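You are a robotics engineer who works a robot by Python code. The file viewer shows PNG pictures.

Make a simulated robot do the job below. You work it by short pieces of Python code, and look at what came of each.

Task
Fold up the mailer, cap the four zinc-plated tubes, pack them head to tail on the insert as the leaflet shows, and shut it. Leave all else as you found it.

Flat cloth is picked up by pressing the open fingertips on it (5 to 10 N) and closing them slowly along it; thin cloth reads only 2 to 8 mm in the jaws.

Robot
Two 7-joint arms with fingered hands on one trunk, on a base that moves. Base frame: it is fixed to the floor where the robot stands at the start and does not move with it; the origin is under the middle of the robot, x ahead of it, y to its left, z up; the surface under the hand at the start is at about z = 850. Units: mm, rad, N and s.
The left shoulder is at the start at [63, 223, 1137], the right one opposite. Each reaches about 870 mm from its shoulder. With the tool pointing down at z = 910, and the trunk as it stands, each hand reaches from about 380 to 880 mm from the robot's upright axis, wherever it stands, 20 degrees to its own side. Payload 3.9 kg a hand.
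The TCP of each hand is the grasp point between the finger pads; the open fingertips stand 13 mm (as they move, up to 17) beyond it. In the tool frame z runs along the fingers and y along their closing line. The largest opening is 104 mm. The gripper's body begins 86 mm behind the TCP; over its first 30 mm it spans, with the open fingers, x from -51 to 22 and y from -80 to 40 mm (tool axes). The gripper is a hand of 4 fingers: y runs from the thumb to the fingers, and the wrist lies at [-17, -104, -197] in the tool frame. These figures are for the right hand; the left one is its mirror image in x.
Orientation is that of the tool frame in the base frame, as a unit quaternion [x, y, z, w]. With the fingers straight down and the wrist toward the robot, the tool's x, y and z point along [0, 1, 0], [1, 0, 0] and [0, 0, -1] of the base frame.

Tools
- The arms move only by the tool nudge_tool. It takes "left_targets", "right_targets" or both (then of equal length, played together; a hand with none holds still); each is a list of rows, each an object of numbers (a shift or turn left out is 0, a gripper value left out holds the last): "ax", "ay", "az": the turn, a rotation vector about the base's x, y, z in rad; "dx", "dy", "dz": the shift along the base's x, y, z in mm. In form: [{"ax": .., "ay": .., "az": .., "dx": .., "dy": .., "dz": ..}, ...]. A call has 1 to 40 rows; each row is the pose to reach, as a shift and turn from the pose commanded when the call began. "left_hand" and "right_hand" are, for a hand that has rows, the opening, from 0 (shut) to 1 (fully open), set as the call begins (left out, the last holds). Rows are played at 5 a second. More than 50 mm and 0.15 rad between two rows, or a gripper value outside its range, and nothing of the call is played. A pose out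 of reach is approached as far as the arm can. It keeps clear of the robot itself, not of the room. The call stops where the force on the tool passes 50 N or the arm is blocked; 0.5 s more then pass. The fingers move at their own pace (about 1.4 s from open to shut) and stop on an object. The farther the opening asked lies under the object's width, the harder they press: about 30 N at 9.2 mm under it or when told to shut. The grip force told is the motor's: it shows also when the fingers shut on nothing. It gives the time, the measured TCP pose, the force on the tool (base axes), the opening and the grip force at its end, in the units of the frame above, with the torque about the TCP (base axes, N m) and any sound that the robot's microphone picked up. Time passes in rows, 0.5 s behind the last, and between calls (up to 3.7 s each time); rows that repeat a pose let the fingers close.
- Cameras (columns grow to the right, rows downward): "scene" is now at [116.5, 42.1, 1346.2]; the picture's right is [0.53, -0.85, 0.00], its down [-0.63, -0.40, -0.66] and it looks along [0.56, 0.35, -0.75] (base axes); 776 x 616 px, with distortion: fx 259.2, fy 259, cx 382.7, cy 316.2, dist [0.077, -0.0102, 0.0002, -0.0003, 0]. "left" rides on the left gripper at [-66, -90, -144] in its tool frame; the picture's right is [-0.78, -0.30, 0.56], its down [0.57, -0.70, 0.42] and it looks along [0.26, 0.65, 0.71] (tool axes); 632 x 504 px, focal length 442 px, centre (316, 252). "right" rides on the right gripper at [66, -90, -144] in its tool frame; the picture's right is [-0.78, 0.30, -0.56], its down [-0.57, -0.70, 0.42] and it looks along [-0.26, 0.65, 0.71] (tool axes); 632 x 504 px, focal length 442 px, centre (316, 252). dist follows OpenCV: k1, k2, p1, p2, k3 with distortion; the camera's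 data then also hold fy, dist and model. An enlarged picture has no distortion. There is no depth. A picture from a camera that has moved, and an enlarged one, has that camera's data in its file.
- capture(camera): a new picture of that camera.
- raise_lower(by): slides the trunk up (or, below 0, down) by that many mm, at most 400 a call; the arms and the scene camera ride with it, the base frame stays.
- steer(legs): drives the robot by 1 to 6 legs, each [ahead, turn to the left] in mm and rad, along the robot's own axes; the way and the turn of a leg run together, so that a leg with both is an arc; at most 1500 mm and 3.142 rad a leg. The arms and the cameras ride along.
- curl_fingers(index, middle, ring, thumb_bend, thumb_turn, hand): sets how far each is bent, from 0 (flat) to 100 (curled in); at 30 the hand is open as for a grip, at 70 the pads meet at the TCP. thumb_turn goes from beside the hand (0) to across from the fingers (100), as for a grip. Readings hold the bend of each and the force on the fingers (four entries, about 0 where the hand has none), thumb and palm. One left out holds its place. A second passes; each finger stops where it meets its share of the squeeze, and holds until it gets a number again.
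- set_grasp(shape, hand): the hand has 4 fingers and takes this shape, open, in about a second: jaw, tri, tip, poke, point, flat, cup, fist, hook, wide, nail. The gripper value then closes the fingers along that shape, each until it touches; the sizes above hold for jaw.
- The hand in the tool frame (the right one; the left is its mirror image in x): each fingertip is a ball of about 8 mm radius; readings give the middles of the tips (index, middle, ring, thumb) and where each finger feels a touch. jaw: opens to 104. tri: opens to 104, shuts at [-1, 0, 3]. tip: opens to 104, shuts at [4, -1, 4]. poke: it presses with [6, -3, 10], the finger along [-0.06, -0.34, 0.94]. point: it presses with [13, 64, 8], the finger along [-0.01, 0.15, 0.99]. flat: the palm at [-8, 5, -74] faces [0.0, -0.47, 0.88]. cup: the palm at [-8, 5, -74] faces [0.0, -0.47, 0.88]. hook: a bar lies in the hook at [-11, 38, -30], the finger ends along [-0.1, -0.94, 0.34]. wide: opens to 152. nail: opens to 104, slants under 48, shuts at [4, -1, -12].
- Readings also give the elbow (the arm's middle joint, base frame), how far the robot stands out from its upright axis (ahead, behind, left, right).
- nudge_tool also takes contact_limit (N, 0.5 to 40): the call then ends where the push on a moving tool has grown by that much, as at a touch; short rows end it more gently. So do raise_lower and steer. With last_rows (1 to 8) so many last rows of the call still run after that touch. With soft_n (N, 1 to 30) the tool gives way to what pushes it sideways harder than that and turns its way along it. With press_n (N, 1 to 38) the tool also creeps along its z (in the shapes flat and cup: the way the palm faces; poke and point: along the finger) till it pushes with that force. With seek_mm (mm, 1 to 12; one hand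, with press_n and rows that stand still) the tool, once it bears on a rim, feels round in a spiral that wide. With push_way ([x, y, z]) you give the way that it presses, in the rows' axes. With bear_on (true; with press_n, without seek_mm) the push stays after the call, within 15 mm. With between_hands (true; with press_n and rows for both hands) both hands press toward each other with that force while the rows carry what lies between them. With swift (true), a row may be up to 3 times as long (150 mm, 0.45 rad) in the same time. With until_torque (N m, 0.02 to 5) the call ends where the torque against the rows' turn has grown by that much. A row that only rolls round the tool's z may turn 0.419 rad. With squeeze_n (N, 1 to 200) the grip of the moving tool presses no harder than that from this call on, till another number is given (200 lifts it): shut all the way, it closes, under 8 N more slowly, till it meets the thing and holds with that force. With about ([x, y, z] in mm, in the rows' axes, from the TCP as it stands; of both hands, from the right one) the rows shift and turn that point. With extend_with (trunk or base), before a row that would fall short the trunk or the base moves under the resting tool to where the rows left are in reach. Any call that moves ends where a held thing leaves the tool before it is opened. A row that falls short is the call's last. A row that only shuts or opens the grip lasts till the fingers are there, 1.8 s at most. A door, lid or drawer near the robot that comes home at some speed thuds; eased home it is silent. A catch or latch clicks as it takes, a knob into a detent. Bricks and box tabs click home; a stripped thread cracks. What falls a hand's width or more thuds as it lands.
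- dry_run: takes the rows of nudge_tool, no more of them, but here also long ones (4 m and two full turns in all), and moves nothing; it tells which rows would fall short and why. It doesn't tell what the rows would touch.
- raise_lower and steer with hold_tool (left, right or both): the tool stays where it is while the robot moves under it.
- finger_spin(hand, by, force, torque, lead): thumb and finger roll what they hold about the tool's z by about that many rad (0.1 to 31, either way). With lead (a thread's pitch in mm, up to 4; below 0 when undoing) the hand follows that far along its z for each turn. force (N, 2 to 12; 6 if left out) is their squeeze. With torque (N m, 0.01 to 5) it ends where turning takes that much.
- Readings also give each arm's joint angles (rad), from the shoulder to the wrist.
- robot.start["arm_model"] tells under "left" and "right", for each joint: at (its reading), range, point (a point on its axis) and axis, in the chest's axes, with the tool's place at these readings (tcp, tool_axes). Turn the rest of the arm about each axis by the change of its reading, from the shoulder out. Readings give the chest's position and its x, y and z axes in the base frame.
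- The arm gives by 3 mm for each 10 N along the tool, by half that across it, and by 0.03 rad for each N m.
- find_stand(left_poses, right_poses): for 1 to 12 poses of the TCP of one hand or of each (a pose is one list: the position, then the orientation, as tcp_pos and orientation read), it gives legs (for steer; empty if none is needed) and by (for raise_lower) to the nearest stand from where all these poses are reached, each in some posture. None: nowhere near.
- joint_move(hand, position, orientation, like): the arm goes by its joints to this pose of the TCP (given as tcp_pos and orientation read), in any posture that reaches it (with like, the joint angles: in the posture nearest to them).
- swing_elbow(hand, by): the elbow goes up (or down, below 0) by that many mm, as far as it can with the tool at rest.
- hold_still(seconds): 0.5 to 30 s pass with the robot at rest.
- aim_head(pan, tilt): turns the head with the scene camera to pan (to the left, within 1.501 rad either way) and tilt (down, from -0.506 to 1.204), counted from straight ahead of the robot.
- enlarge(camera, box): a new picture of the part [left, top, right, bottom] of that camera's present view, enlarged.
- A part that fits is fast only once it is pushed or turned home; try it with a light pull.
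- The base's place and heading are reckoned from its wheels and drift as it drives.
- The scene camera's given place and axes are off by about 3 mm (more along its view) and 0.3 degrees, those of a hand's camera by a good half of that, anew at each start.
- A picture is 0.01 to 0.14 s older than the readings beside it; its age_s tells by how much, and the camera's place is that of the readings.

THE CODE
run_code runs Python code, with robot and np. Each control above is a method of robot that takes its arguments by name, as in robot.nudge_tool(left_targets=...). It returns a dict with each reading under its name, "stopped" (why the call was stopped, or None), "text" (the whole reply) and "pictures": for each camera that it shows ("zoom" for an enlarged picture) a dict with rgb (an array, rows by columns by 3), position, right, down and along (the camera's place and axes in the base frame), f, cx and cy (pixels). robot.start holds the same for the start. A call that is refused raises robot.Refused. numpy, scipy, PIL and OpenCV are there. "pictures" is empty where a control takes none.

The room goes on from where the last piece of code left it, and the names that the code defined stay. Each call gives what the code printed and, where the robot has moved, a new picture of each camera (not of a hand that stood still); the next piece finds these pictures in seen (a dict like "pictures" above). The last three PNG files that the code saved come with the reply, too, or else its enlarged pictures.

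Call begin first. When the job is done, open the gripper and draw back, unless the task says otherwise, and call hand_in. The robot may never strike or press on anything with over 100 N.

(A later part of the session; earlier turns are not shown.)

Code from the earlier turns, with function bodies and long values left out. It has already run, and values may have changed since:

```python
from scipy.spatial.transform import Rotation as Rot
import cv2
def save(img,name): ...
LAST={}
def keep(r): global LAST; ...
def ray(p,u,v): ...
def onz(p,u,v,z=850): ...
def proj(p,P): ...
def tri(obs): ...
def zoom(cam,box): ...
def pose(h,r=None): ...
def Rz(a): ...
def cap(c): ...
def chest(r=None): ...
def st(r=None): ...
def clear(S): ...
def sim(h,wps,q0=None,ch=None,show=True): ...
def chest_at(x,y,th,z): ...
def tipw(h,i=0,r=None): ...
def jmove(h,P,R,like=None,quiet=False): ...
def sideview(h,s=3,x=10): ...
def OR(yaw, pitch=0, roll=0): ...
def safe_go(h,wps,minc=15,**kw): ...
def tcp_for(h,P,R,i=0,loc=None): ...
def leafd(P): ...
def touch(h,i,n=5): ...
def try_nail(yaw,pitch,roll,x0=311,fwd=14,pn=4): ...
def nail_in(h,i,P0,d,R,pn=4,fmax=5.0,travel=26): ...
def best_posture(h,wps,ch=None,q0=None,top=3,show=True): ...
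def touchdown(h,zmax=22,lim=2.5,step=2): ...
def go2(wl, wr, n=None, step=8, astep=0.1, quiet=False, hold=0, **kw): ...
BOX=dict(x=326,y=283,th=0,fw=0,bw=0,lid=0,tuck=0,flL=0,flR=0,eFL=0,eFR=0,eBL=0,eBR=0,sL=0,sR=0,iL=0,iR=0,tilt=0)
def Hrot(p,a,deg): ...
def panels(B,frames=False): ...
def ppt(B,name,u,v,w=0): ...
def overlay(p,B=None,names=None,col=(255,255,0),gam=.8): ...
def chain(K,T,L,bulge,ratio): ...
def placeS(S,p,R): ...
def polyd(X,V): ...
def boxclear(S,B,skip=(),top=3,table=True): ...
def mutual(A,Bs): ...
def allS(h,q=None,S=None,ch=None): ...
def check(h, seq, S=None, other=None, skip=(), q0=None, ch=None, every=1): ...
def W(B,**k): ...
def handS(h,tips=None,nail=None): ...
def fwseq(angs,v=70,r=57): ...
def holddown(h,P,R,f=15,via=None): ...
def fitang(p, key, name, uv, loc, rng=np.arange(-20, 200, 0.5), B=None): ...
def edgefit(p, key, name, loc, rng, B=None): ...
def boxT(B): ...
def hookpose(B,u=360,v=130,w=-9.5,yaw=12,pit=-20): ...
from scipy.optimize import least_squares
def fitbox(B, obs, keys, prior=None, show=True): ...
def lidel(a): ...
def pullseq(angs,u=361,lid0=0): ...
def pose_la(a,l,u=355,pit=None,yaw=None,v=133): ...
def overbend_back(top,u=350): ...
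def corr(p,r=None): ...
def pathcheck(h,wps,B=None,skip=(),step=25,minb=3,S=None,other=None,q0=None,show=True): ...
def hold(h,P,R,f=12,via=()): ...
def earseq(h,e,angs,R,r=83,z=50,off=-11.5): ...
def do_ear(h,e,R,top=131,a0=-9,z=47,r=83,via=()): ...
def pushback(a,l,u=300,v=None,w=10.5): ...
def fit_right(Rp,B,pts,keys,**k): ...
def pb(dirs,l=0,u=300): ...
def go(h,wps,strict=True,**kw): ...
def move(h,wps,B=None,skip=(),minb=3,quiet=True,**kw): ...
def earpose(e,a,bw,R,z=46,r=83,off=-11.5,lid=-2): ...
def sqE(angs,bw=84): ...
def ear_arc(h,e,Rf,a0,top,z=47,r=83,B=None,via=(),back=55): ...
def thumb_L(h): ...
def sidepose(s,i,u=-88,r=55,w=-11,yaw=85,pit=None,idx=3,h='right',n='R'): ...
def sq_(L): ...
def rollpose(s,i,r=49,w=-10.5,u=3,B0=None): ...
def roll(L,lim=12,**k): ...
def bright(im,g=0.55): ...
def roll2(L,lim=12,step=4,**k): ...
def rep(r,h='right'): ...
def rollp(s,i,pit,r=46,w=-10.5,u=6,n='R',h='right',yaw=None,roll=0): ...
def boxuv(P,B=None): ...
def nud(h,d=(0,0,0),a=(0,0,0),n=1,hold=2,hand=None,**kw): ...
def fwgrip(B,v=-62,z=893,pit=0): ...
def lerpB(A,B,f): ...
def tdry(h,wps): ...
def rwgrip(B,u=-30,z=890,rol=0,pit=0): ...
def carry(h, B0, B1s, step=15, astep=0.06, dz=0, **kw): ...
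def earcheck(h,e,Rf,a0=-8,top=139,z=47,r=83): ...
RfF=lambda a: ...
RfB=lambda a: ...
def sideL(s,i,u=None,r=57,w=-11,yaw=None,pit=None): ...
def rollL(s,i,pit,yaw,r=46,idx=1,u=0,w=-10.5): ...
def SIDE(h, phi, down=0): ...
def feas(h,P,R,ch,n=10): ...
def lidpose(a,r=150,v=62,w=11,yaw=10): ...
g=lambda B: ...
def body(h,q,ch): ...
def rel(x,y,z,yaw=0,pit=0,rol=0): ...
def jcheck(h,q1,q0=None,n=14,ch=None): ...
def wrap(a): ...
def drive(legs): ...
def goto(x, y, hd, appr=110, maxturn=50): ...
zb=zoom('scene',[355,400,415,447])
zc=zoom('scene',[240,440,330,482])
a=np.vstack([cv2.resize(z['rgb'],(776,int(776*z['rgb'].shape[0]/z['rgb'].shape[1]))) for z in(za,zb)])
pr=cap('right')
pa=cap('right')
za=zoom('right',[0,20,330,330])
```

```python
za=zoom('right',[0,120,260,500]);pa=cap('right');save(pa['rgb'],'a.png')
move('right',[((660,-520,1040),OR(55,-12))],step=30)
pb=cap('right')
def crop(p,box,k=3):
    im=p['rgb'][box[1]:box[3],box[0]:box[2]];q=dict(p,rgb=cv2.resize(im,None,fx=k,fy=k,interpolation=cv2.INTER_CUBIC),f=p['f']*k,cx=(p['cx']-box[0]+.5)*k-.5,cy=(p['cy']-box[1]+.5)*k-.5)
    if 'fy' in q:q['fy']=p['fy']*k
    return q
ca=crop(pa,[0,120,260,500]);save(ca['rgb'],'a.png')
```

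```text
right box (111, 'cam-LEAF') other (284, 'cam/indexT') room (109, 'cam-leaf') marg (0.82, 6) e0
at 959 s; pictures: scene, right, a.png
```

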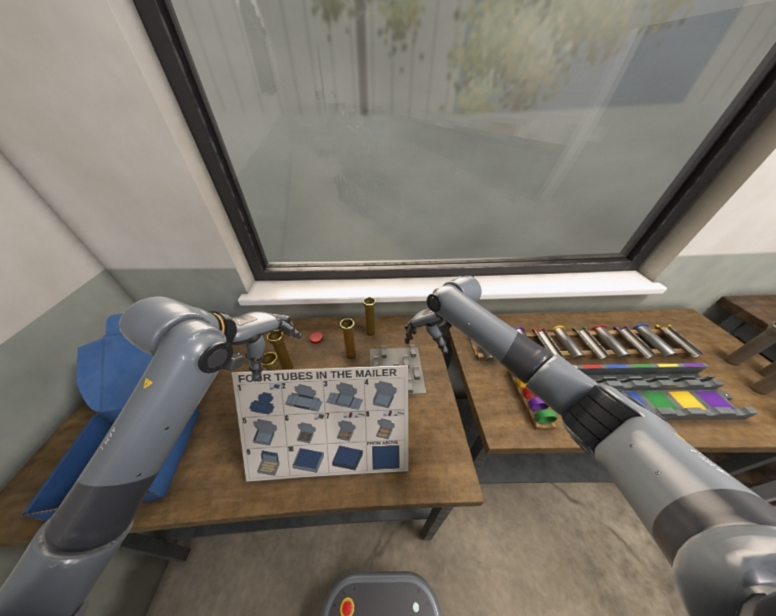

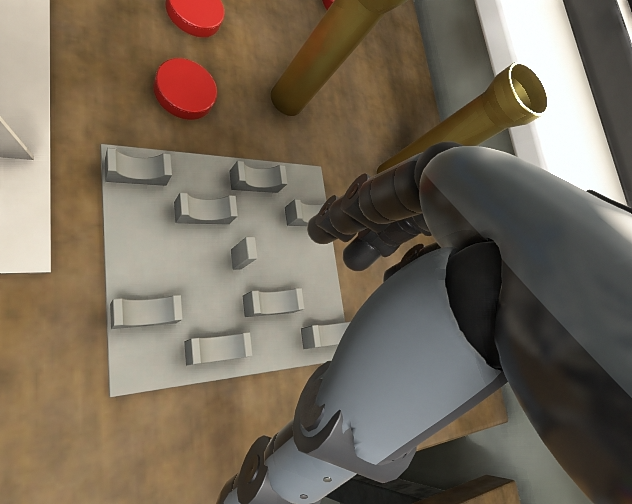

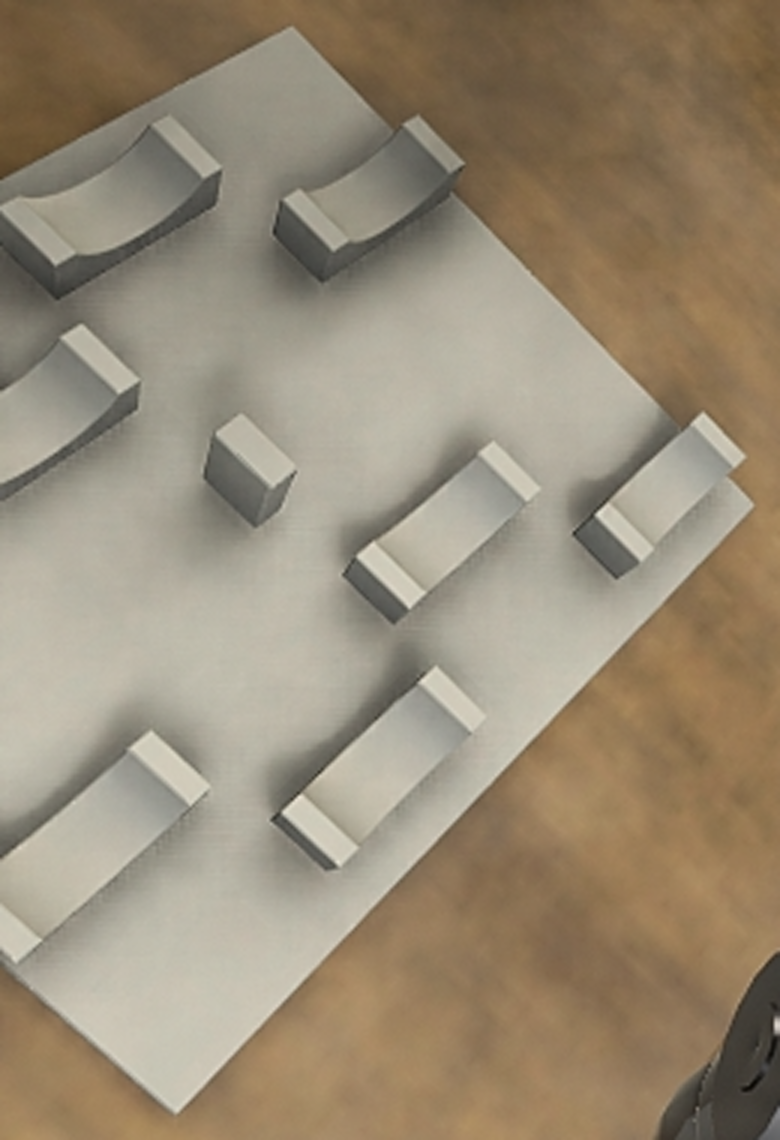

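```python
cb=crop(pb,[90,130,370,410]);save(cb['rgb'],'b.png')
```

```text
at 959 s; pictures: b.png
```

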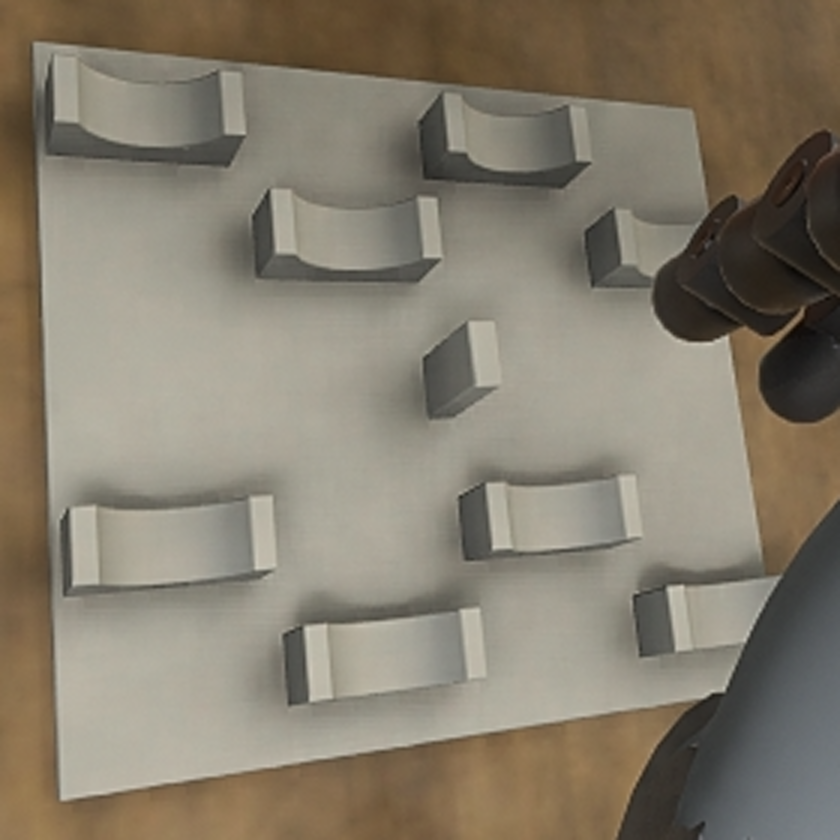

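```python
zt=851.5
FL=onz(cb,33,42,zt);BL_=onz(cb,693,109,zt);FR=onz(cb,61,800,zt)
BL2=onz(ca,294,26,zt);BR2=onz(ca,753,505,zt);FR2=onz(ca,177,1112,zt)
print(FL.round(1),BL_.round(1),BL2.round(1),FR.round(1),FR2.round(1),BR2.round(1))
print('tri',tri([(cb,693,109),(ca,294,26)]),tri([(cb,61,800),(ca,177,1112)]))
def vh(p,b,t,z0=zt):
    B=onz(p,*b,z0);o,d=ray(p,*t);s=((B-o)[:2]@d[:2])/(d[:2]@d[:2]);return B.round(1),(o+s*d).round(1)
print('post',vh(cb,(428,419),(474,387)),vh(cb,(423,356),(468,322)),vh(ca,(258,527),(271,488)),vh(ca,(204,473),(215,431)))
print('saddle',vh(cb,(423,179),(448,152)),vh(cb,(465,561),(492,551)),vh(ca,(323,282),(331,250)),vh(cb,(591,287),(622,264)))
C=(FL+BR2+BL_+FR)/4;ex=(BL_-FL)+(BR2-FR2);thI=np.degrees(np.arctan2(ex[1],ex[0]));ey=FL-FR;print(C,thI,np.degrees(np.arctan2(ey[1],ey[0]))-90,np.linalg.norm(BL_-FL),np.linalg.norm(FL-FR))
def iuv(P):return Rz(-thI).apply(P-C).round(1)
for zz in(868,):
  print('post top',[iuv(onz(cb,*uv,874)) for uv in[(468,322),(494,321),(499,385),(474,387)]])
  for nm,l in dict(r1a=[(55,56),(243,71),(246,135),(56,124)],r1b=[(69,507),(272,494),(275,570),(73,587)],r2a=[(271,189),(438,196),(442,258),(274,253)],r2b=[(304,626),(479,608),(486,678),(309,702)],r3a=[(443,92),(584,106),(591,163),(448,152)],r3b=[(485,483),(634,474),(641,537),(492,551)]).items():
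    print(nm,[iuv(onz(cb,*uv,zz))[:2].tolist() for uv in l])
```

```text
[ 596.1 -344.9  851.5] [ 796.  -337.3  851.5] [ 796.1 -337.4  851.5] [ 603.4 -535.1  851.5] [ 602.7 -535.1  851.5] [ 802.3 -527.1  851.5]
tri (array([ 796.17835725, -337.24332436,  851.31283624]), [0.0, 0.0]) (array([ 602.96765555, -534.8488925 ,  855.07699183]), [0.2, 0.2])
post (array([ 696.4, -445.1,  851.5]), array([ 696.5, -445.2,  887.6])) (array([ 696.1, -426.8,  851.5]), array([ 696.6, -427.4,  886.4])) (array([ 696.3, -445. ,  851.5]), array([ 696.1, -444.7,  887.1])) (array([ 696. , -426.6,  851.5]), array([ 696.2, -426.8,  885.9]))
saddle (array([ 699.6, -372.6,  851.5]), array([ 700. , -372.9,  872.2])) (array([ 704.3, -485.2,  851.5]), array([ 704.4, -485.4,  871.6])) (array([ 751.3, -402.5,  851.5]), array([ 750.9, -402. ,  872. ])) (array([ 751.2, -403. ,  851.5]), array([ 751.2, -403. ,  872.9]))
[ 699.45631813 -436.09629821  851.5       ] 2.230287131436642 2.203402428006058 200.10148163706438 190.31906633422778
post top [array([ 2.5, 12.6, 22.5]), array([10.1, 13. , 22.5]), array([ 9.4, -5.1, 22.5]), array([ 2.1, -5.6, 22.5])]
r1a [[-96.3, 83.2], [-50.7, 84.2], [-51.2, 65.7], [-96.7, 64.8]]
r1b [[-97.3, -30.5], [-51.5, -30.3], [-52.1, -49.0], [-97.1, -48.9]]
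r2a [[-45.8, 50.8], [0.2, 51.4], [-0.6, 33.0], [-46.3, 32.9]]
r2b [[-46.2, -63.2], [-0.9, -63.5], [-1.0, -81.5], [-46.5, -81.4]]
r3a [[5.2, 83.7], [50.3, 83.6], [50.0, 64.9], [4.7, 65.1]]
r3b [[4.6, -30.7], [50.1, -30.7], [49.5, -48.7], [4.5, -49.0]]
at 959 s; pictures: none, as the robot has not moved
```

```python
INS=dict(C=C.copy(),th=thI)
keep(robot.set_grasp(shape='tri',hand='right'));r=nud('right',hand=0.32,hold=5);print(r['right_fingertips'])
for rol in(0,-15,-25,15,25):
    R=OR(thI,0,rol);P=np.array([699.5,-436.1,879.])
    wps=[(P+[0,-30,140],R),(P+[0,0,60],R),(P,R),(P+[0,0,330],R)]
    print(rol,R.apply([-17,-104,-197]).round(),end=' ');pathcheck('right',wps);print('    ',tdry('right',wps)[:100].replace('\n',' '))
```

```text
None [661.4, -518.4, 1041.3] F [-0.3, 0.6, -0.2] op 33.9 0.0 [0.0, 0.1, 0.0, 0.0, 0.0, 0.1] []
[[10.0, 23.7, 4.1], [-10.5, 25.1, 4.0], [-29.7, -6.5, -53.5], [0.6, -25.7, 3.4]]
0 [-103.  -21.  197.] right box (-33, 'fore-LEAF') other (159, 'cam/indexT') room (-33, 'fore-leaf') marg (0.41, 4) e0
     every row is in reach right fingertips at the last pose, as now bent (base frame): [[722.0, -427.0, 
-15 [-105.   30.  195.] right box (-40, 'fore-LEAF') other (125, 'cam/indexT') room (-40, 'fore-leaf') marg (0.0, 3) e2
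     every row is in reach right fingertips at the last pose, as now bent (base frame): [[722.0, -429.0, 
-25 [-107.   64.  186.] right box (-43, 'fore-LEAF') other (89, 'fore/indexD') room (-43, 'fore-leaf') marg (0.0, 2) e34
     right hand would fall short: row 5 (row 5: the arm is stretched; short by 37.0 mm and 0.0 rad; anoth
15 [-101.  -71.  186.] right box (-1, 'fore-LEAF') other (197, 'cam/indexT') room (-1, 'fore-leaf') marg (0.48, 2) e0
     every row is in reach right fingertips at the last pose, as now bent (base frame): [[722.0, -426.0, 
25 [-100. -103.  171.] right box (13, 'middleT-TABLE') other (225, 'cam/indexT') room (22, 'fore-leaf') marg (0.51, 2) e0
     every row is in reach right fingertips at the last pose, as now bent (base frame): [[722.0, -426.0,
at 965 s; pictures: scene, right
```

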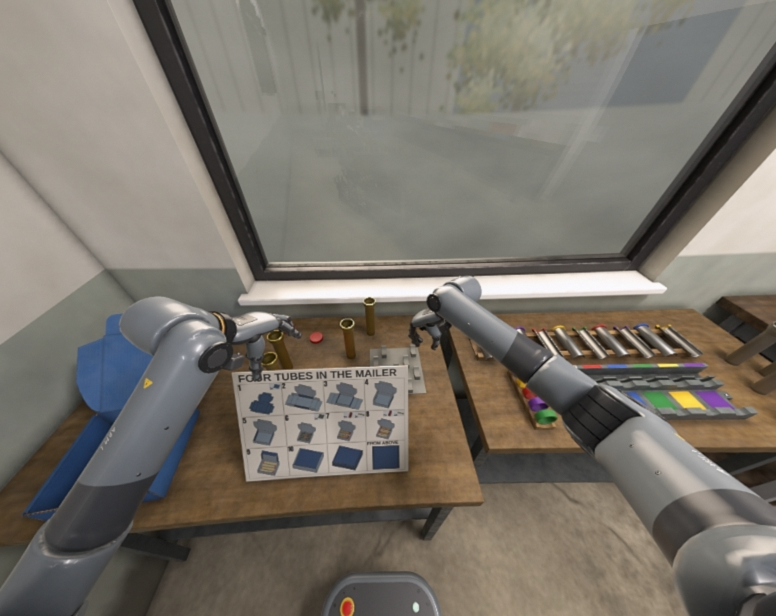

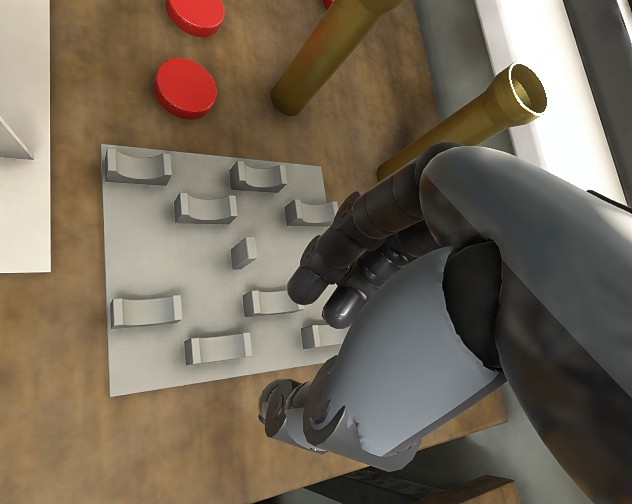

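```python
def rc(h):
    c=clear(body(h,LAST[h+'_joint angles'],chest()));print('   clear',h,c,'elb',np.round(LAST[h+'_elbow']),'q',np.round(LAST[h+'_joint angles'],2));return c[0]
RI=OR(thI,0,29);PI=np.array([699.5,-438.0,877.5])
move('right',[(PI+[0,-30,130],RI)],step=25);rc('right')
move('right',[(PI+[0,0,70],RI)],step=20);rc('right')
pathcheck('right',[(PI,RI)])
move('right',[(PI+[0,0,32],RI)],step=12);rc('right')
pr=cap('right');im=pr['rgb'].copy()
for du,dv in((-3.4,-9.2),(-3.4,9.2),(3.4,9.2),(3.4,-9.2)):
    uv=proj(pr,np.array([699.5,-436.1,887])+Rz(thI).apply([du,dv,0]));cv2.circle(im,tuple(int(round(x)) for x in uv),2,(255,0,0),-1)
save(im,'a.png');print([tipw('right',i).round(1) for i in(0,1,3)])
```

```text
right box (79, 'fore-LEAF') other (268, 'cam/indexT') room (79, 'fore-leaf') marg (0.75, 2) e0
   clear right (80, 'fore-leaf') elb [ 260. -675. 1207.] q [ 0.55  0.35 -0.51  1.24  0.7  -0.77  0.57]
right box (34, 'fore-LEAF') other (252, 'cam/indexT') room (34, 'fore-leaf') marg (0.64, 2) e0
   clear right (33, 'fore-leaf') elb [ 271. -642. 1207.] q [ 0.59  0.24 -0.57  1.    0.69 -0.61  0.52]
right box (12, 'middleT-TABLE') other (259, 'cam/indexT') room (34, 'fore-leaf') marg (0.42, 4) e0
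right box (34, 'fore-LEAF') other (257, 'cam/indexT') room (34, 'fore-leaf') marg (0.59, 2) e0
   clear right (36, 'fore-leaf') elb [ 282. -615. 1212.] q [ 0.65  0.18 -0.59  0.79  0.79 -0.49  0.4 ]
[array([ 724.7, -427.1,  911.7]), array([ 726.8, -445.1,  901.9]), array([ 675.7, -437.4,  907.4])]
at 970 s; pictures: scene, right, a.png
```

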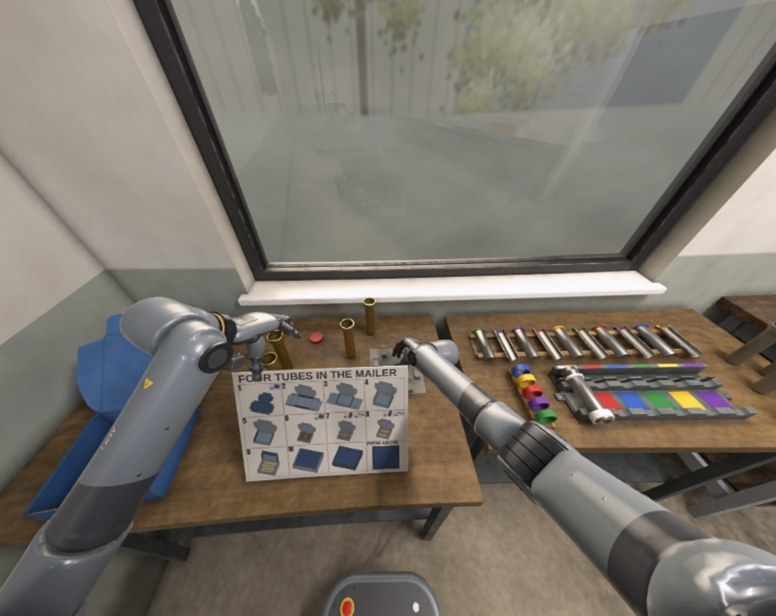

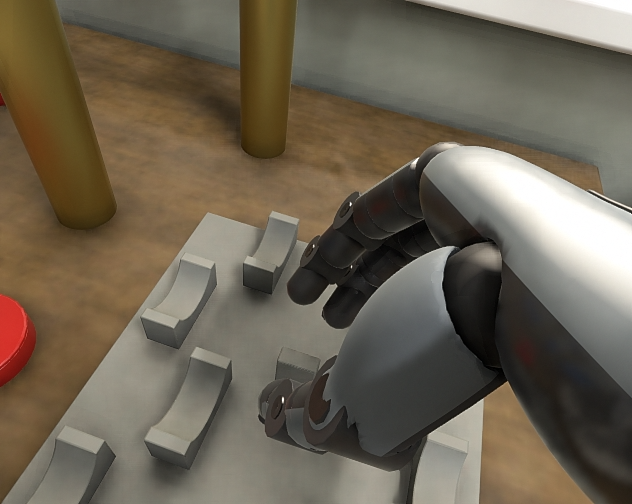

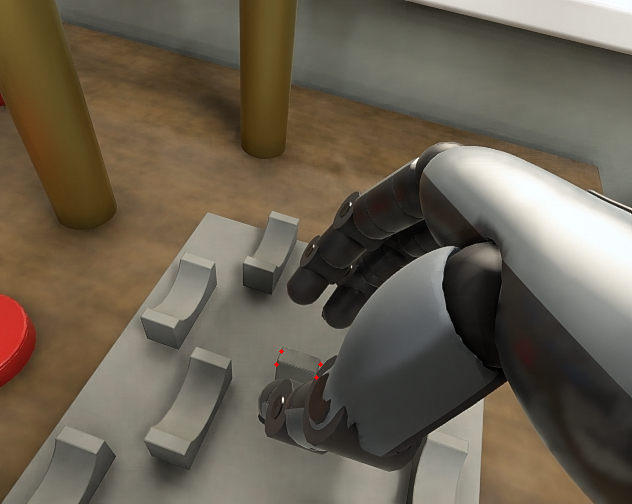

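```python
r=go('right',[(PI+[0.5,0,0],RI)],step=8,hold=1,quiet=True,contact_limit=4);rep(r);rc('right')
r=nud('right',hand=0.0,squeeze_n=200,hold=6);print(r.get('right_touch'),[tipw('right',i).round(1) for i in(0,1,3)])
def Tm(p,R):
    M=np.eye(4);M[:3,:3]=R.as_matrix();M[:3,3]=p;return M
INS['T']=np.linalg.inv(Tm(*pose('right')))@Tm([699.5,-436.1,851.5],Rz(thI))
r=go('right',[(pose('right')[0]+[0,0,30],None)],step=8,hold=3,quiet=True);rep(r);print(r.get('right_mean force'),r['right_torque'])
def insdraw(p,M,im=None):
    im=p['rgb'].copy() if im is None else im
    pts=[(u,v,0) for u in(-100,100) for v in np.linspace(-95,95,20)]+[(u,v,0) for v in(-95,95) for u in np.linspace(-100,100,21)]
    for k,uc in enumerate((-76.2,-25.4,25.4,76.2)):
        for vc in((73,-40.5) if k%2==0 else(40.5,-73)):pts+=[(uc+a,vc+b,20.5) for a in(-22.5,22.5) for b in(-9.2,9.2)]
    for P in pts:
        uv=proj(p,(M@np.r_[P,1])[:3])
        if abs(uv).max()<2000:cv2.circle(im,tuple(int(round(x)) for x in uv),2,(255,0,0),-1)
    return im
pr=cap('right');save(insdraw(pr,Tm(*pose('right'))@INS['T']),'a.png')
```

```text
None [698.4, -437.6, 877.7] F [-0.9, 0.3, -0.5] op 33.9 0.1 [0.0, 0.0, 0.0, 0.0, 0.0, 0.0] []
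   clear right (38, 'fore-leaf') elb [ 310. -586. 1237.] q [ 0.78  0.1  -0.61  0.47  1.1  -0.39  0.09]
None [698.5, -437.5, 877.7] F [-0.4, -0.4, 0.5] op 0.8 29.8 [15.6, 12.1, 0.0, 0.0, 27.8, 0.1] []
[[6.7, 1.0, 3.9], [-10.1, 1.1, 2.6], None, [-0.4, -6.8, 1.7]] [array([ 703.1, -429.1,  877.5]), array([ 705.7, -445.3,  869.6]), array([ 686.8, -437. ,  875.6])]
None [699.1, -438.8, 908.5] F [-0.7, -0.2, 0.1] op 0.4 30.2 [15.9, 11.4, 0.1, 0.1, 27.3, 0.0] []
[0.12, -0.04, -0.6] [0.0, -0.02, -0.01]
at 977 s; pictures: scene, right, a.png
```

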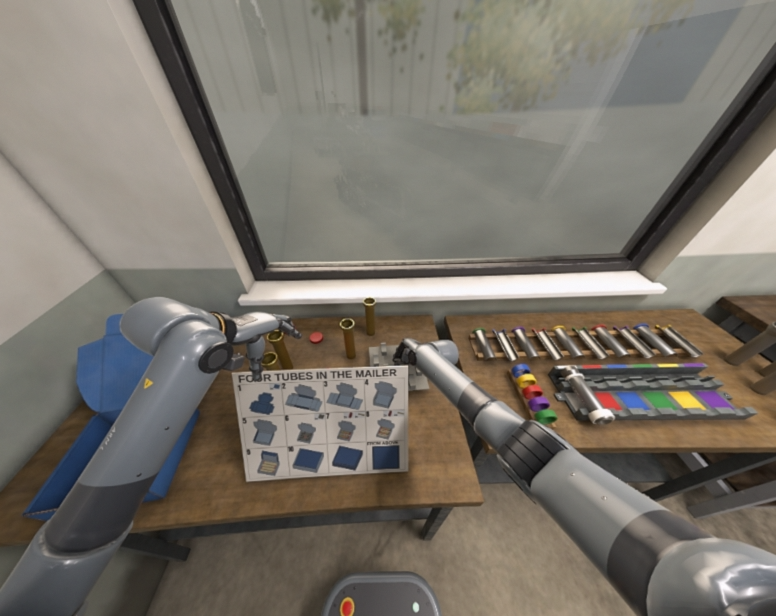

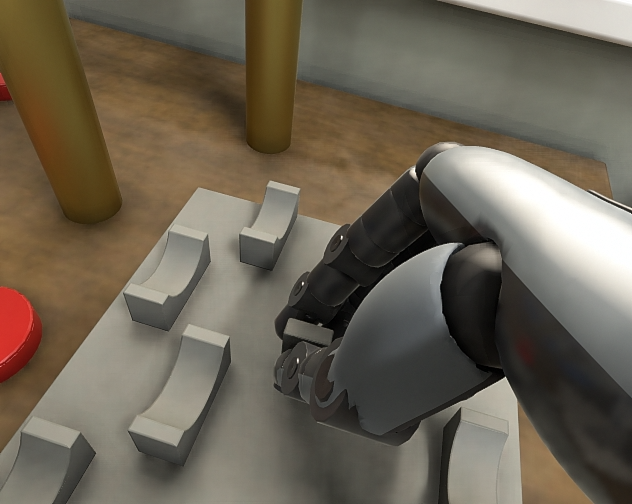

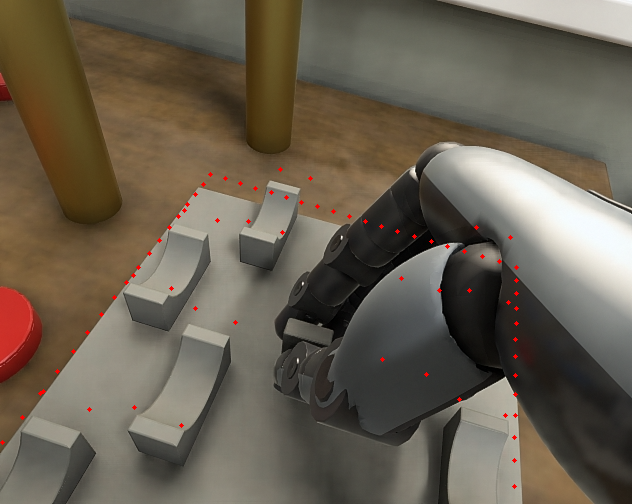

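```python
def fitpose(M0,obs):
    def mk(x):return M0@Tm(x[:3],Rot.from_rotvec(x[3:]))
    def res(x):
        M=mk(x);return np.concatenate([(proj(p,(M@np.r_[P,1])[:3])-uv)*442/p['f'] for p,P,uv in obs])
    s=least_squares(res,np.zeros(6),x_scale=[1,1,1,.01,.01,.01]);print('d',s.x[:3].round(1),np.degrees(s.x[3:]).round(1),'rms %.1f'%np.sqrt((s.fun**2).mean()));return mk(s.x)
H=20.5
ob=[((98.7,49.7,H),(271,181)),((98.7,31.3,H),(300,187)),((53.7,49.7,H),(240,233)),((53.7,31.3,H),(273,240)),((47.9,82.2,H),(175,224)),((47.9,63.8,H),(209,231)),((2.9,82.2,H),(124,293)),((2.9,63.8,H),(162,303)),((-2.9,49.7,H),(190,324)),((-2.9,31.3,H),(231,333)),((-47.9,49.7,H),(128,431)),((-47.9,31.3,H),(175,447)),((-53.7,82.2,H),(31,417)),((-53.7,63.8,H),(78,428)),((-2.9,-63.8,H),(460,407)),((-2.9,-82.2,H),(508,421)),((100,95,0),(200,187))]
Mi=fitpose(Tm(*pose('right'))@INS['T'],[(pr,P,uv) for P,uv in ob]);INS['T']=np.linalg.inv(Tm(*pose('right')))@Mi
p0,R0=pose('right')
move('right',[(p0+[0,-20,140],None),(p0+[-10,-30,310],None)],step=30);rc('right')
move('right',[((590,-560,1230),None)],step=30);rc('right')
pr=cap('right');save(insdraw(pr,Tm(*pose('right'))@INS['T']),'a.png');st()
```

```text
d [-6.3 -0.9  0.5] [-1.1  1.4  1.9] rms 1.5
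right box (38, 'fore-LEAF') other (254, 'cam/indexT') room (38, 'fore-leaf') marg (0.62, 2) e0
   clear right (214, 'palm-leaf') elb [ 291. -708. 1245.] q [ 0.67  0.5  -0.39  1.67  0.75 -1.24  0.79]
right box (159, 'thumbT-LEAF') other (295, 'indexT/indexT') room (212, 'palm-leaf') marg (0.43, 4) e0
   clear right (234, 'palm-leaf') elb [ 201. -777. 1220.] q [ 0.33  0.68 -0.14  2.08  0.89 -1.36  0.74]
base [8.1, -382.6, 0.002] chest [8.1, -382.6, 1425.8] out [632.0, 243.0, 455.0, 472.0] elb [121.1, -1.0, 1185.5] [201.1, -776.8, 1219.6] 
 qL [0.056, 0.586, -0.068, 2.349, 0.661, -1.48, 0.115] 
 qR [0.33, 0.681, -0.143, 2.084, 0.887, -1.356, 0.744]
at 981 s; pictures: scene, right, a.png
```

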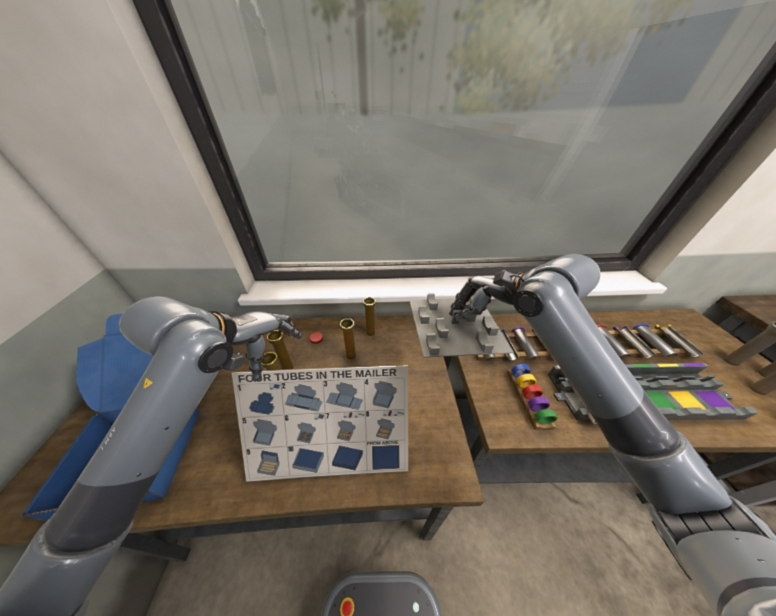

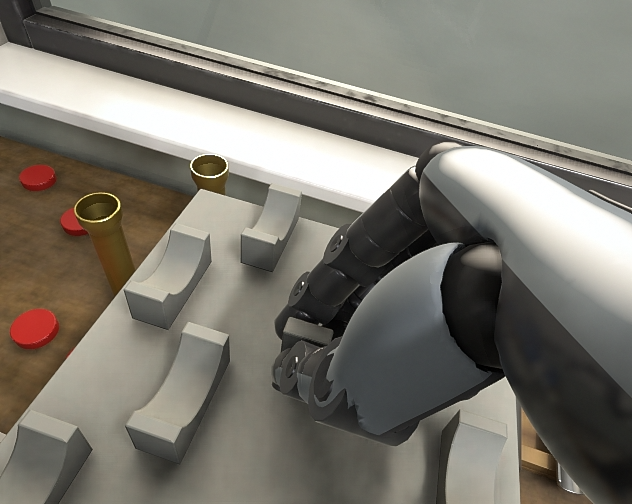

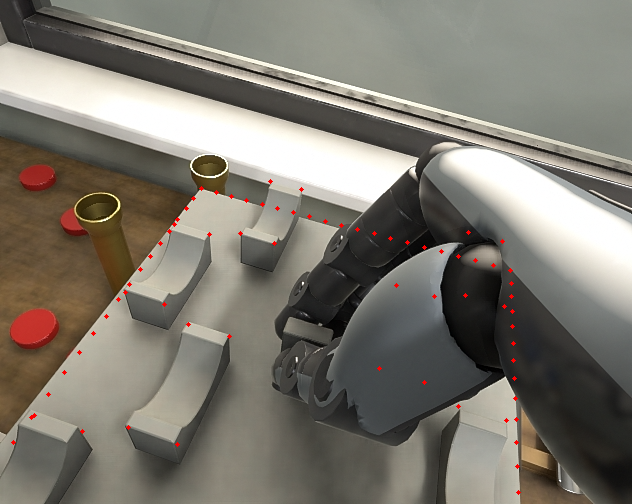

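```python
def ins_tcp(M):
    T=M@np.linalg.inv(INS['T']);return T[:3,3],Rot.from_matrix(T[:3,:3])
def boxM(z,du=0,dv=0):return Tm(ppt(BOX,'base',du,dv,z),Rz(BOX['th']))
for bx,by,hd,cz in((-130,20,15,1426),(-130,20,15,1330),(-150,30,18,1330)):
    ch=chest_at(bx,by,hd,cz);q=np.array(LAST['right_joint angles']);print(bx,by,hd,cz)
    sim('right',[ins_tcp(boxM(300,-30,-100)),ins_tcp(boxM(150)),ins_tcp(boxM(3))],q0=q,ch=ch)
    print('  left',clear(body('left',LAST['left_joint angles'],ch)))
drive([(-260,0)])
PL,RL_=rel(390,250,1060,-30,5)
move('left',[(PL,RL_)],step=35);st()
```

```text
-130 20 15 1426
   [ 418.  181. 1177.] q [ 0.42  0.36 -0.65  2.    0.23 -1.3   1.22] elb [ 157. -210. 1184.] err 0 clear (145, 'palm-leaf') marg (0.4, 4)
   [ 430.  285. 1027.] q [ 0.49  0.11 -0.84  1.37 -0.   -0.87  1.37] elb [ 148. -132. 1179.] err 0 clear (145, 'palm-leaf') marg (0.4, 4)
   [430. 285. 880.] q [ 0.52 -0.09 -0.84  0.69 -0.28 -0.37  1.6 ] elb [ 131.  -78. 1185.] err 0 clear (67, 'palm-table') marg (0.31, 2)
  left (66, 'elbow-wall')
-130 20 15 1330
   [ 418.  181. 1177.] q [ 0.62  0.41 -0.59  2.09  0.39 -1.51  1.29] elb [ 209. -201. 1127.] err 0 clear (74, 'palm-leaf') marg (0.37, 4)
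   [ 430.  285. 1027.] q [ 0.62  0.21 -0.85  1.6   0.14 -1.11  1.41] elb [ 187. -146. 1108.] err 0 clear (74, 'palm-leaf') marg (0.37, 4)
   [430. 285. 880.] q [ 0.52  0.13 -0.95  1.21 -0.03 -0.72  1.51] elb [ 155. -133. 1087.] err 0 clear (67, 'palm-table') marg (0.37, 4)
  left (66, 'elbow-wall')
-150 30 18 1330
   [ 418.  181. 1177.] q [ 0.58  0.47 -0.5   2.1   0.43 -1.5   1.26] elb [ 197. -195. 1128.] err 0 clear (81, 'palm-leaf') marg (0.38, 4)
   [ 430.  285. 1027.] q [ 0.58  0.27 -0.77  1.63  0.17 -1.1   1.37] elb [ 175. -139. 1105.] err 0 clear (81, 'palm-leaf') marg (0.38, 4)
   [430. 285. 880.] q [ 0.49  0.18 -0.86  1.24 -0.   -0.72  1.45] elb [ 144. -126. 1085.] err 0 clear (67, 'palm-table') marg (0.38, 4)
  left (54, 'elbow-wall')
drive [-251.6, -385.2, 0.003] None []
left box (207, 'ringT-LEAF') other (357, 'indexD/indexT') room (293, 'palm-leaf') marg (0.07, 4) e0
base [-251.5, -385.2, 0.003] chest [-250.4, -383.3, 1425.9] out [631.0, 238.0, 435.0, 472.0] elb [-304.3, -21.1, 1199.7] [-57.0, -779.5, 1221.1] 
 qL [-0.517, 0.543, -0.068, 2.442, 0.63, -1.093, -0.216] 
 qR [0.33, 0.681, -0.143, 2.084, 0.888, -1.356, 0.744]
at 985 s; pictures: scene, right, left
```

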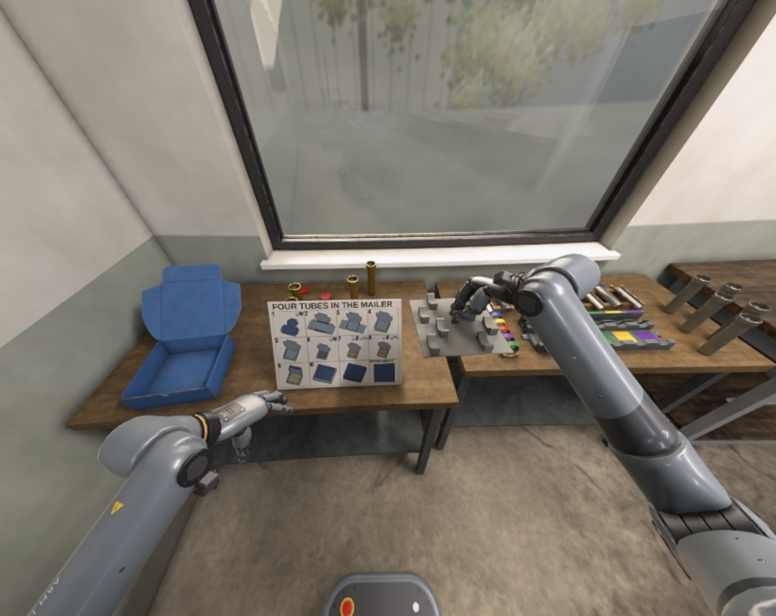

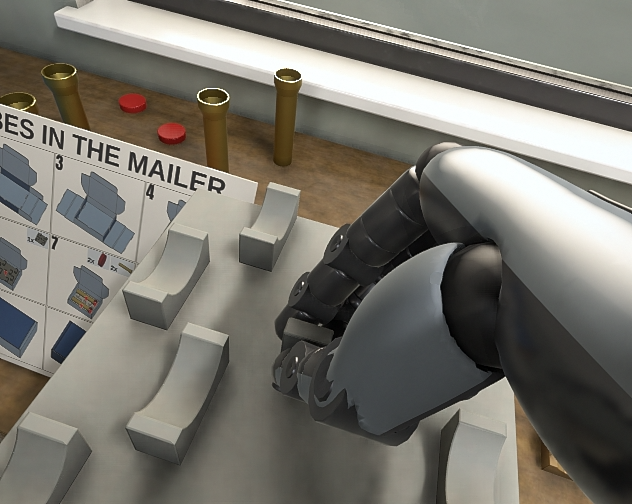

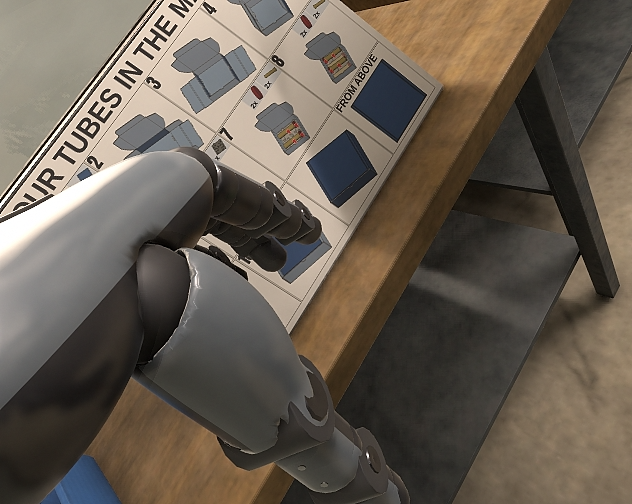

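```python
save(zoom('scene',[650,255,776,365])['rgb'],'a.png')
def goto2(x,y,hd,appr=110):
    # cross facing right (forward or in reverse), so the hands never point at the left wall
    x0,y0,h0=LAST['robot x, y, heading'];hd=np.radians(hd);legs=[]
    S=np.array([x-appr*np.cos(hd),y-appr*np.sin(hd)]);b=max(0,(x0-min(S[0],-120))/np.cos(h0))
    A=np.array([x0-b*np.cos(h0),y0-b*np.sin(h0)]);d=S-A;L=np.linalg.norm(d);a=np.arctan2(d[1],d[0]);sg=1
    if a>np.radians(30):a-=np.pi;sg=-1
    if a<np.radians(-150):a+=np.pi;sg=-sg
    legs=[(-b,0),(0,wrap(a-h0)),(sg*L,0),(0,wrap(hd-a))];legs=[l for l in legs if abs(l[0])>1 or abs(l[1])>.004]
    print(np.round(legs,2).tolist());drive(legs)
    x0,y0,h0=LAST['robot x, y, heading'];drive([((x-x0)*np.cos(h0)+(y-y0)*np.sin(h0),0)])
goto2(-135,15,15)
keep(robot.aim_head(pan=0.1,tilt=0.85));st()
Z=zoom('scene',[270,170,500,400]);Zc=corr(Z);save(bright(overlay(Zc,BOX),.7),'z.png')
```

```text
[[0.0, -1.6], [-371.87, 0.0], [0.0, 1.86]]
drive [-236.6, -10.6, 0.29] None []
drive [-136.6, 21.2, 0.289] None []
base [-136.8, 21.1, 0.289] chest [-133.7, 19.6, 1425.6] out [631.0, 240.0, 432.0, 472.0] elb [-289.6, 352.6, 1197.2] [161.5, -304.1, 1222.2] 
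 qL [-0.513, 0.532, -0.066, 2.44, 0.63, -1.103, -0.222] 
 qR [0.33, 0.681, -0.143, 2.084, 0.887, -1.356, 0.745]
at 998 s; pictures: scene, right, left, a.png, z.png
```

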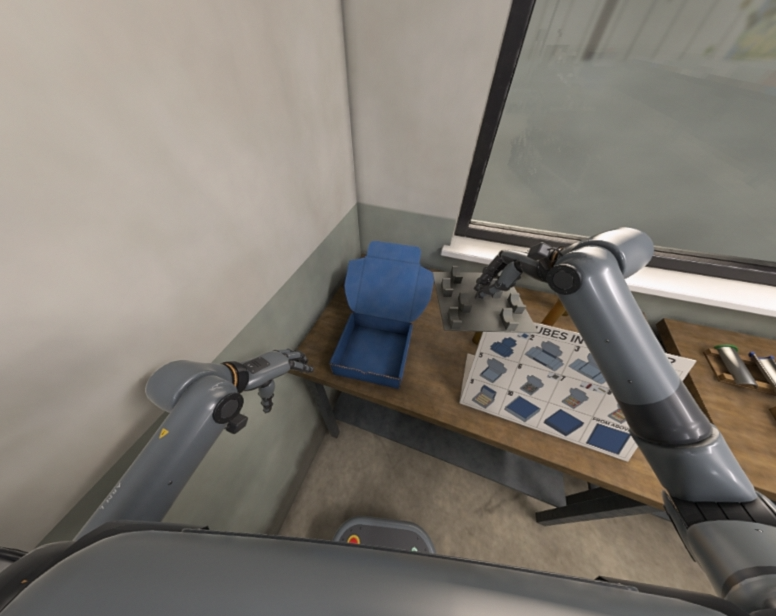

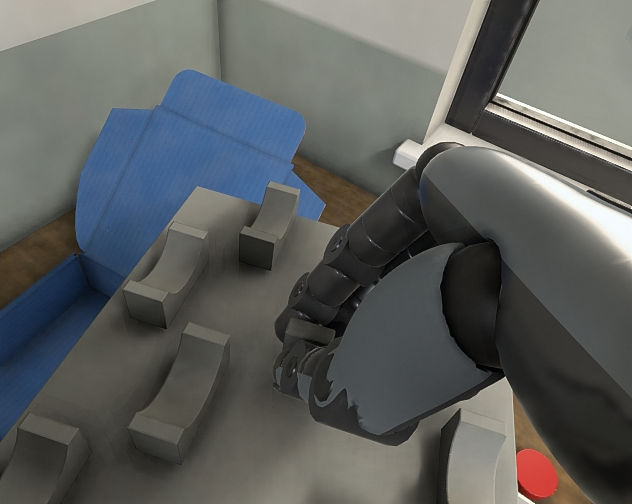

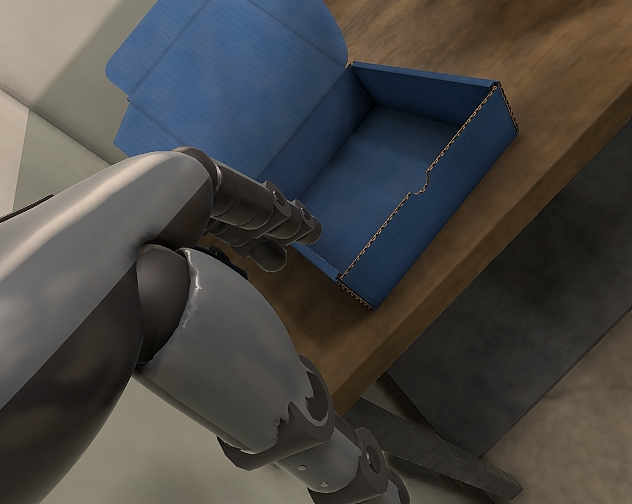

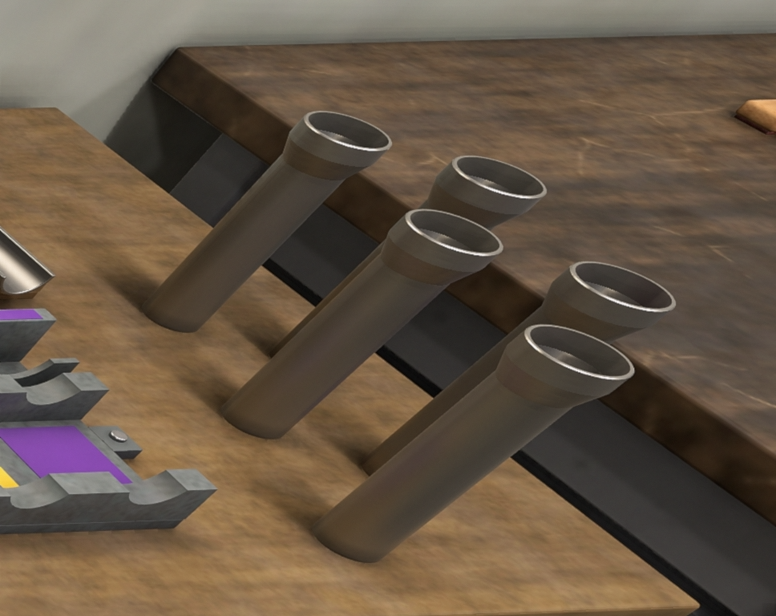

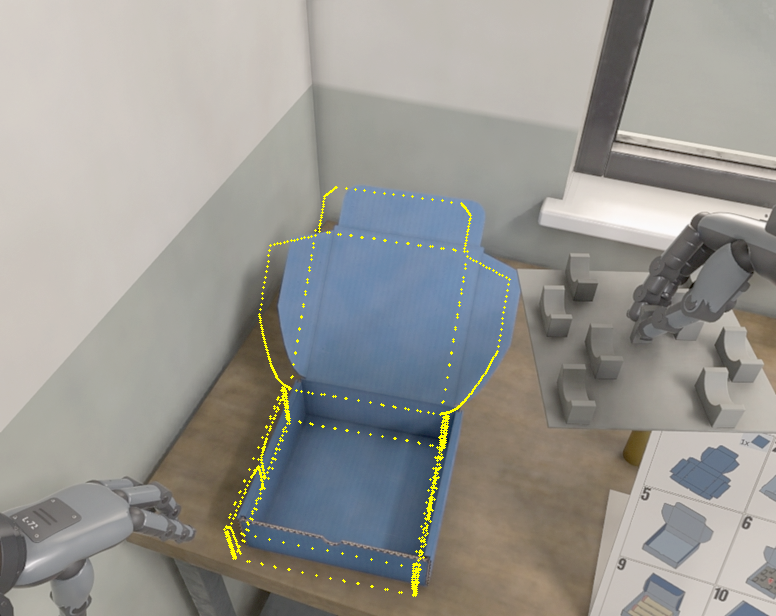

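```python
pl=cap('left');cl=crop(pl,[300,40,540,330]);save(bright(cl['rgb'],.7),'l.png')
Z=zoom('scene',[325,305,425,390]);Zc=corr(Z);save(bright(Z['rgb'],.7),'z.png')
```

```text
at 998 s; pictures: l.png, z.png
```

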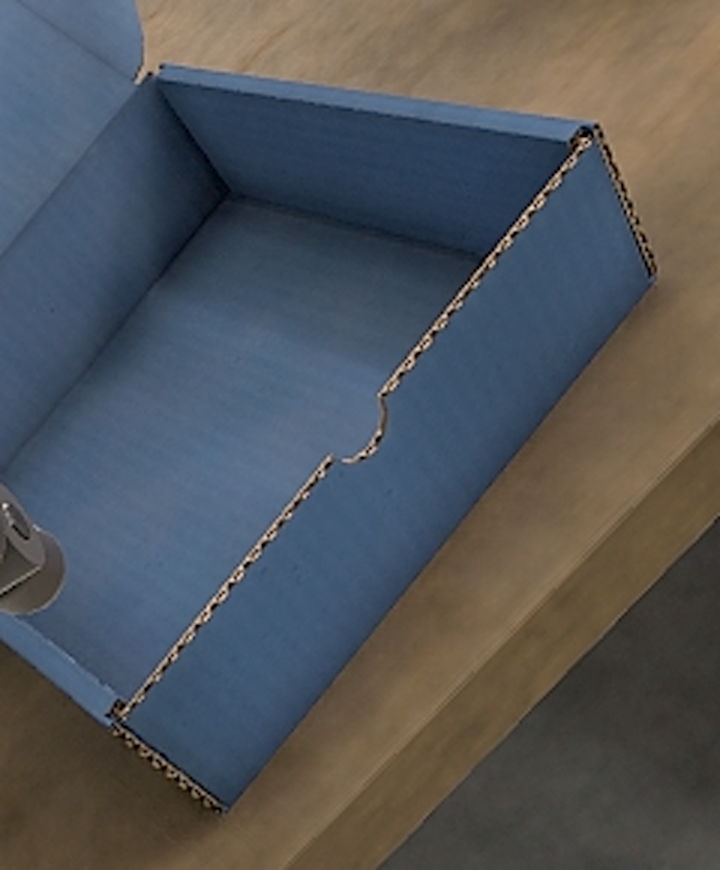

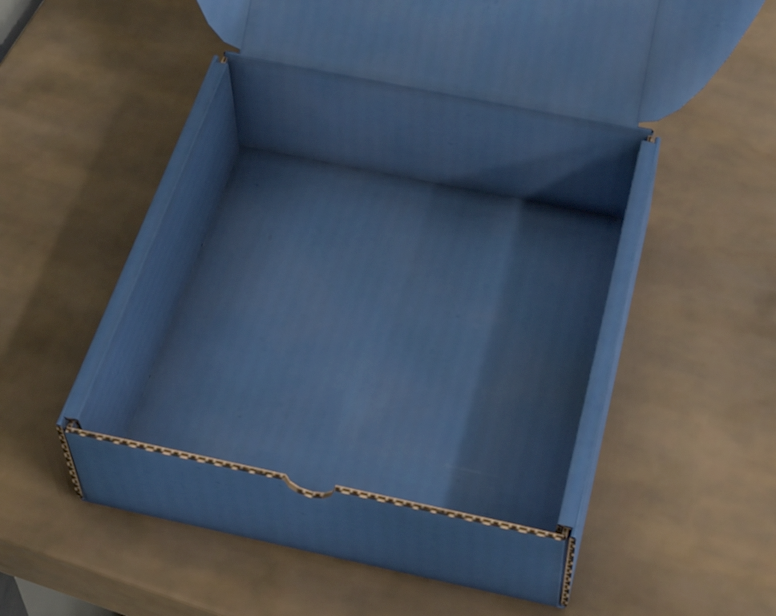

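```python
obs=[(Zc,'base',(-111,112,-1),(84,499)),(cl,'base',(-111,112,-1),(226,814)),(Zc,'base',(-111,-112,-1),(563,607)),(cl,'base',(-111,-112,-1),(656,278)),(Zc,'base',(-110,112.5,68),(60,425)),(cl,'base',(-110,112.5,68),(112,727)),(Zc,'base',(-110,-112.5,68),(572,536)),(cl,'base',(-110,-112.5,68),(598,126)),(Zc,'base',(110,112.5,68),(217,57)),(Zc,'base',(110,-112.5,68),(657,140)),(cl,'base',(110,-112.5,68),(163,66)),(Zc,'base',(108.5,105,1.5),(240,149)),(cl,'base',(108.5,-105,1.5),(230,191))]
B6=fitbox(BOX,obs,['x','y','th']);fitbox(BOX,[o for o in obs if o[0] is cl],['x','y','th']);fitbox(BOX,[o for o in obs if o[0] is Zc],['x','y','th'])
BOX0=dict(BOX)   # pose in the old world frame
WORLD=dict(D=np.eye(4))   # current odom -> old world
def setdrift(Bnow,Bold=None):
    WORLD['D']=boxT(Bold or BOX0)@np.linalg.inv(boxT(Bnow));print('drift',WORLD['D'][:2,3].round(1),np.degrees(np.arctan2(WORLD['D'][1,0],WORLD['D'][0,0])).round(2))
def old(P):return np.asarray(P)@WORLD['D'][:3,:3].T+WORLD['D'][:3,3]
def new(P):
    Di=np.linalg.inv(WORLD['D']);return np.asarray(P,float)@Di[:3,:3].T+Di[:3,3]
if '_clear' not in globals():_clear=clear;_boxclear=boxclear
def clear(S):return _clear([(n,old(P),r) for n,P,r in S])
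def boxclear(S,B,skip=(),top=3,table=True):
    M=WORLD['D']@boxT(B);Bo=W(B,x=M[0,3],y=M[1,3],th=np.degrees(np.arctan2(M[1,0],M[0,0])))
    return _boxclear([(n,old(P),r) for n,P,r in S],Bo,skip,top,table)
BOX.update(B6);setdrift(BOX)
sc=corr(cap('scene'));im=sc['rgb'].copy()
for P in[(360,-18,850),(377,-443,850),(510,-12,1112),(527,-437,1112)]:
    uv=proj(sc,new(P));cv2.circle(im,tuple(int(round(x)) for x in uv),2,(255,0,0),-1)
save(cv2.resize(im[280:480,430:730],None,fx=3,fy=3),'a.png')
```

```text
{'x': 445.2, 'y': 275.9, 'th': 8.3} res [-0.4 -0.3  2.4  0.5 -1.2  0.1  2.1  1.7  0.  -1.6  0.8 -1.6 -0.9 -0.8
 -0.8  0.3  0.4 -1.3 -0.3 -1.1 -0.7 -0.1  0.3 -2.3 -0.1  0.2]
{'x': 446.0, 'y': 276.1, 'th': 8.1} res [ 1.4  0.2  1.5  1.9 -0.2 -1.8 -1.4  0.6 -0.7 -0.4 -0.1 -0.1]
{'x': 443.4, 'y': 274.6, 'th': 8.7} res [-0.1  1.1 -0.4  0.9  0.4 -0.1  0.  -0.   0.1 -0.3 -0.2 -0.7  0.1 -1.4]
drift [-11.8  -4. ] 1.7
at 998 s; pictures: a.png
```

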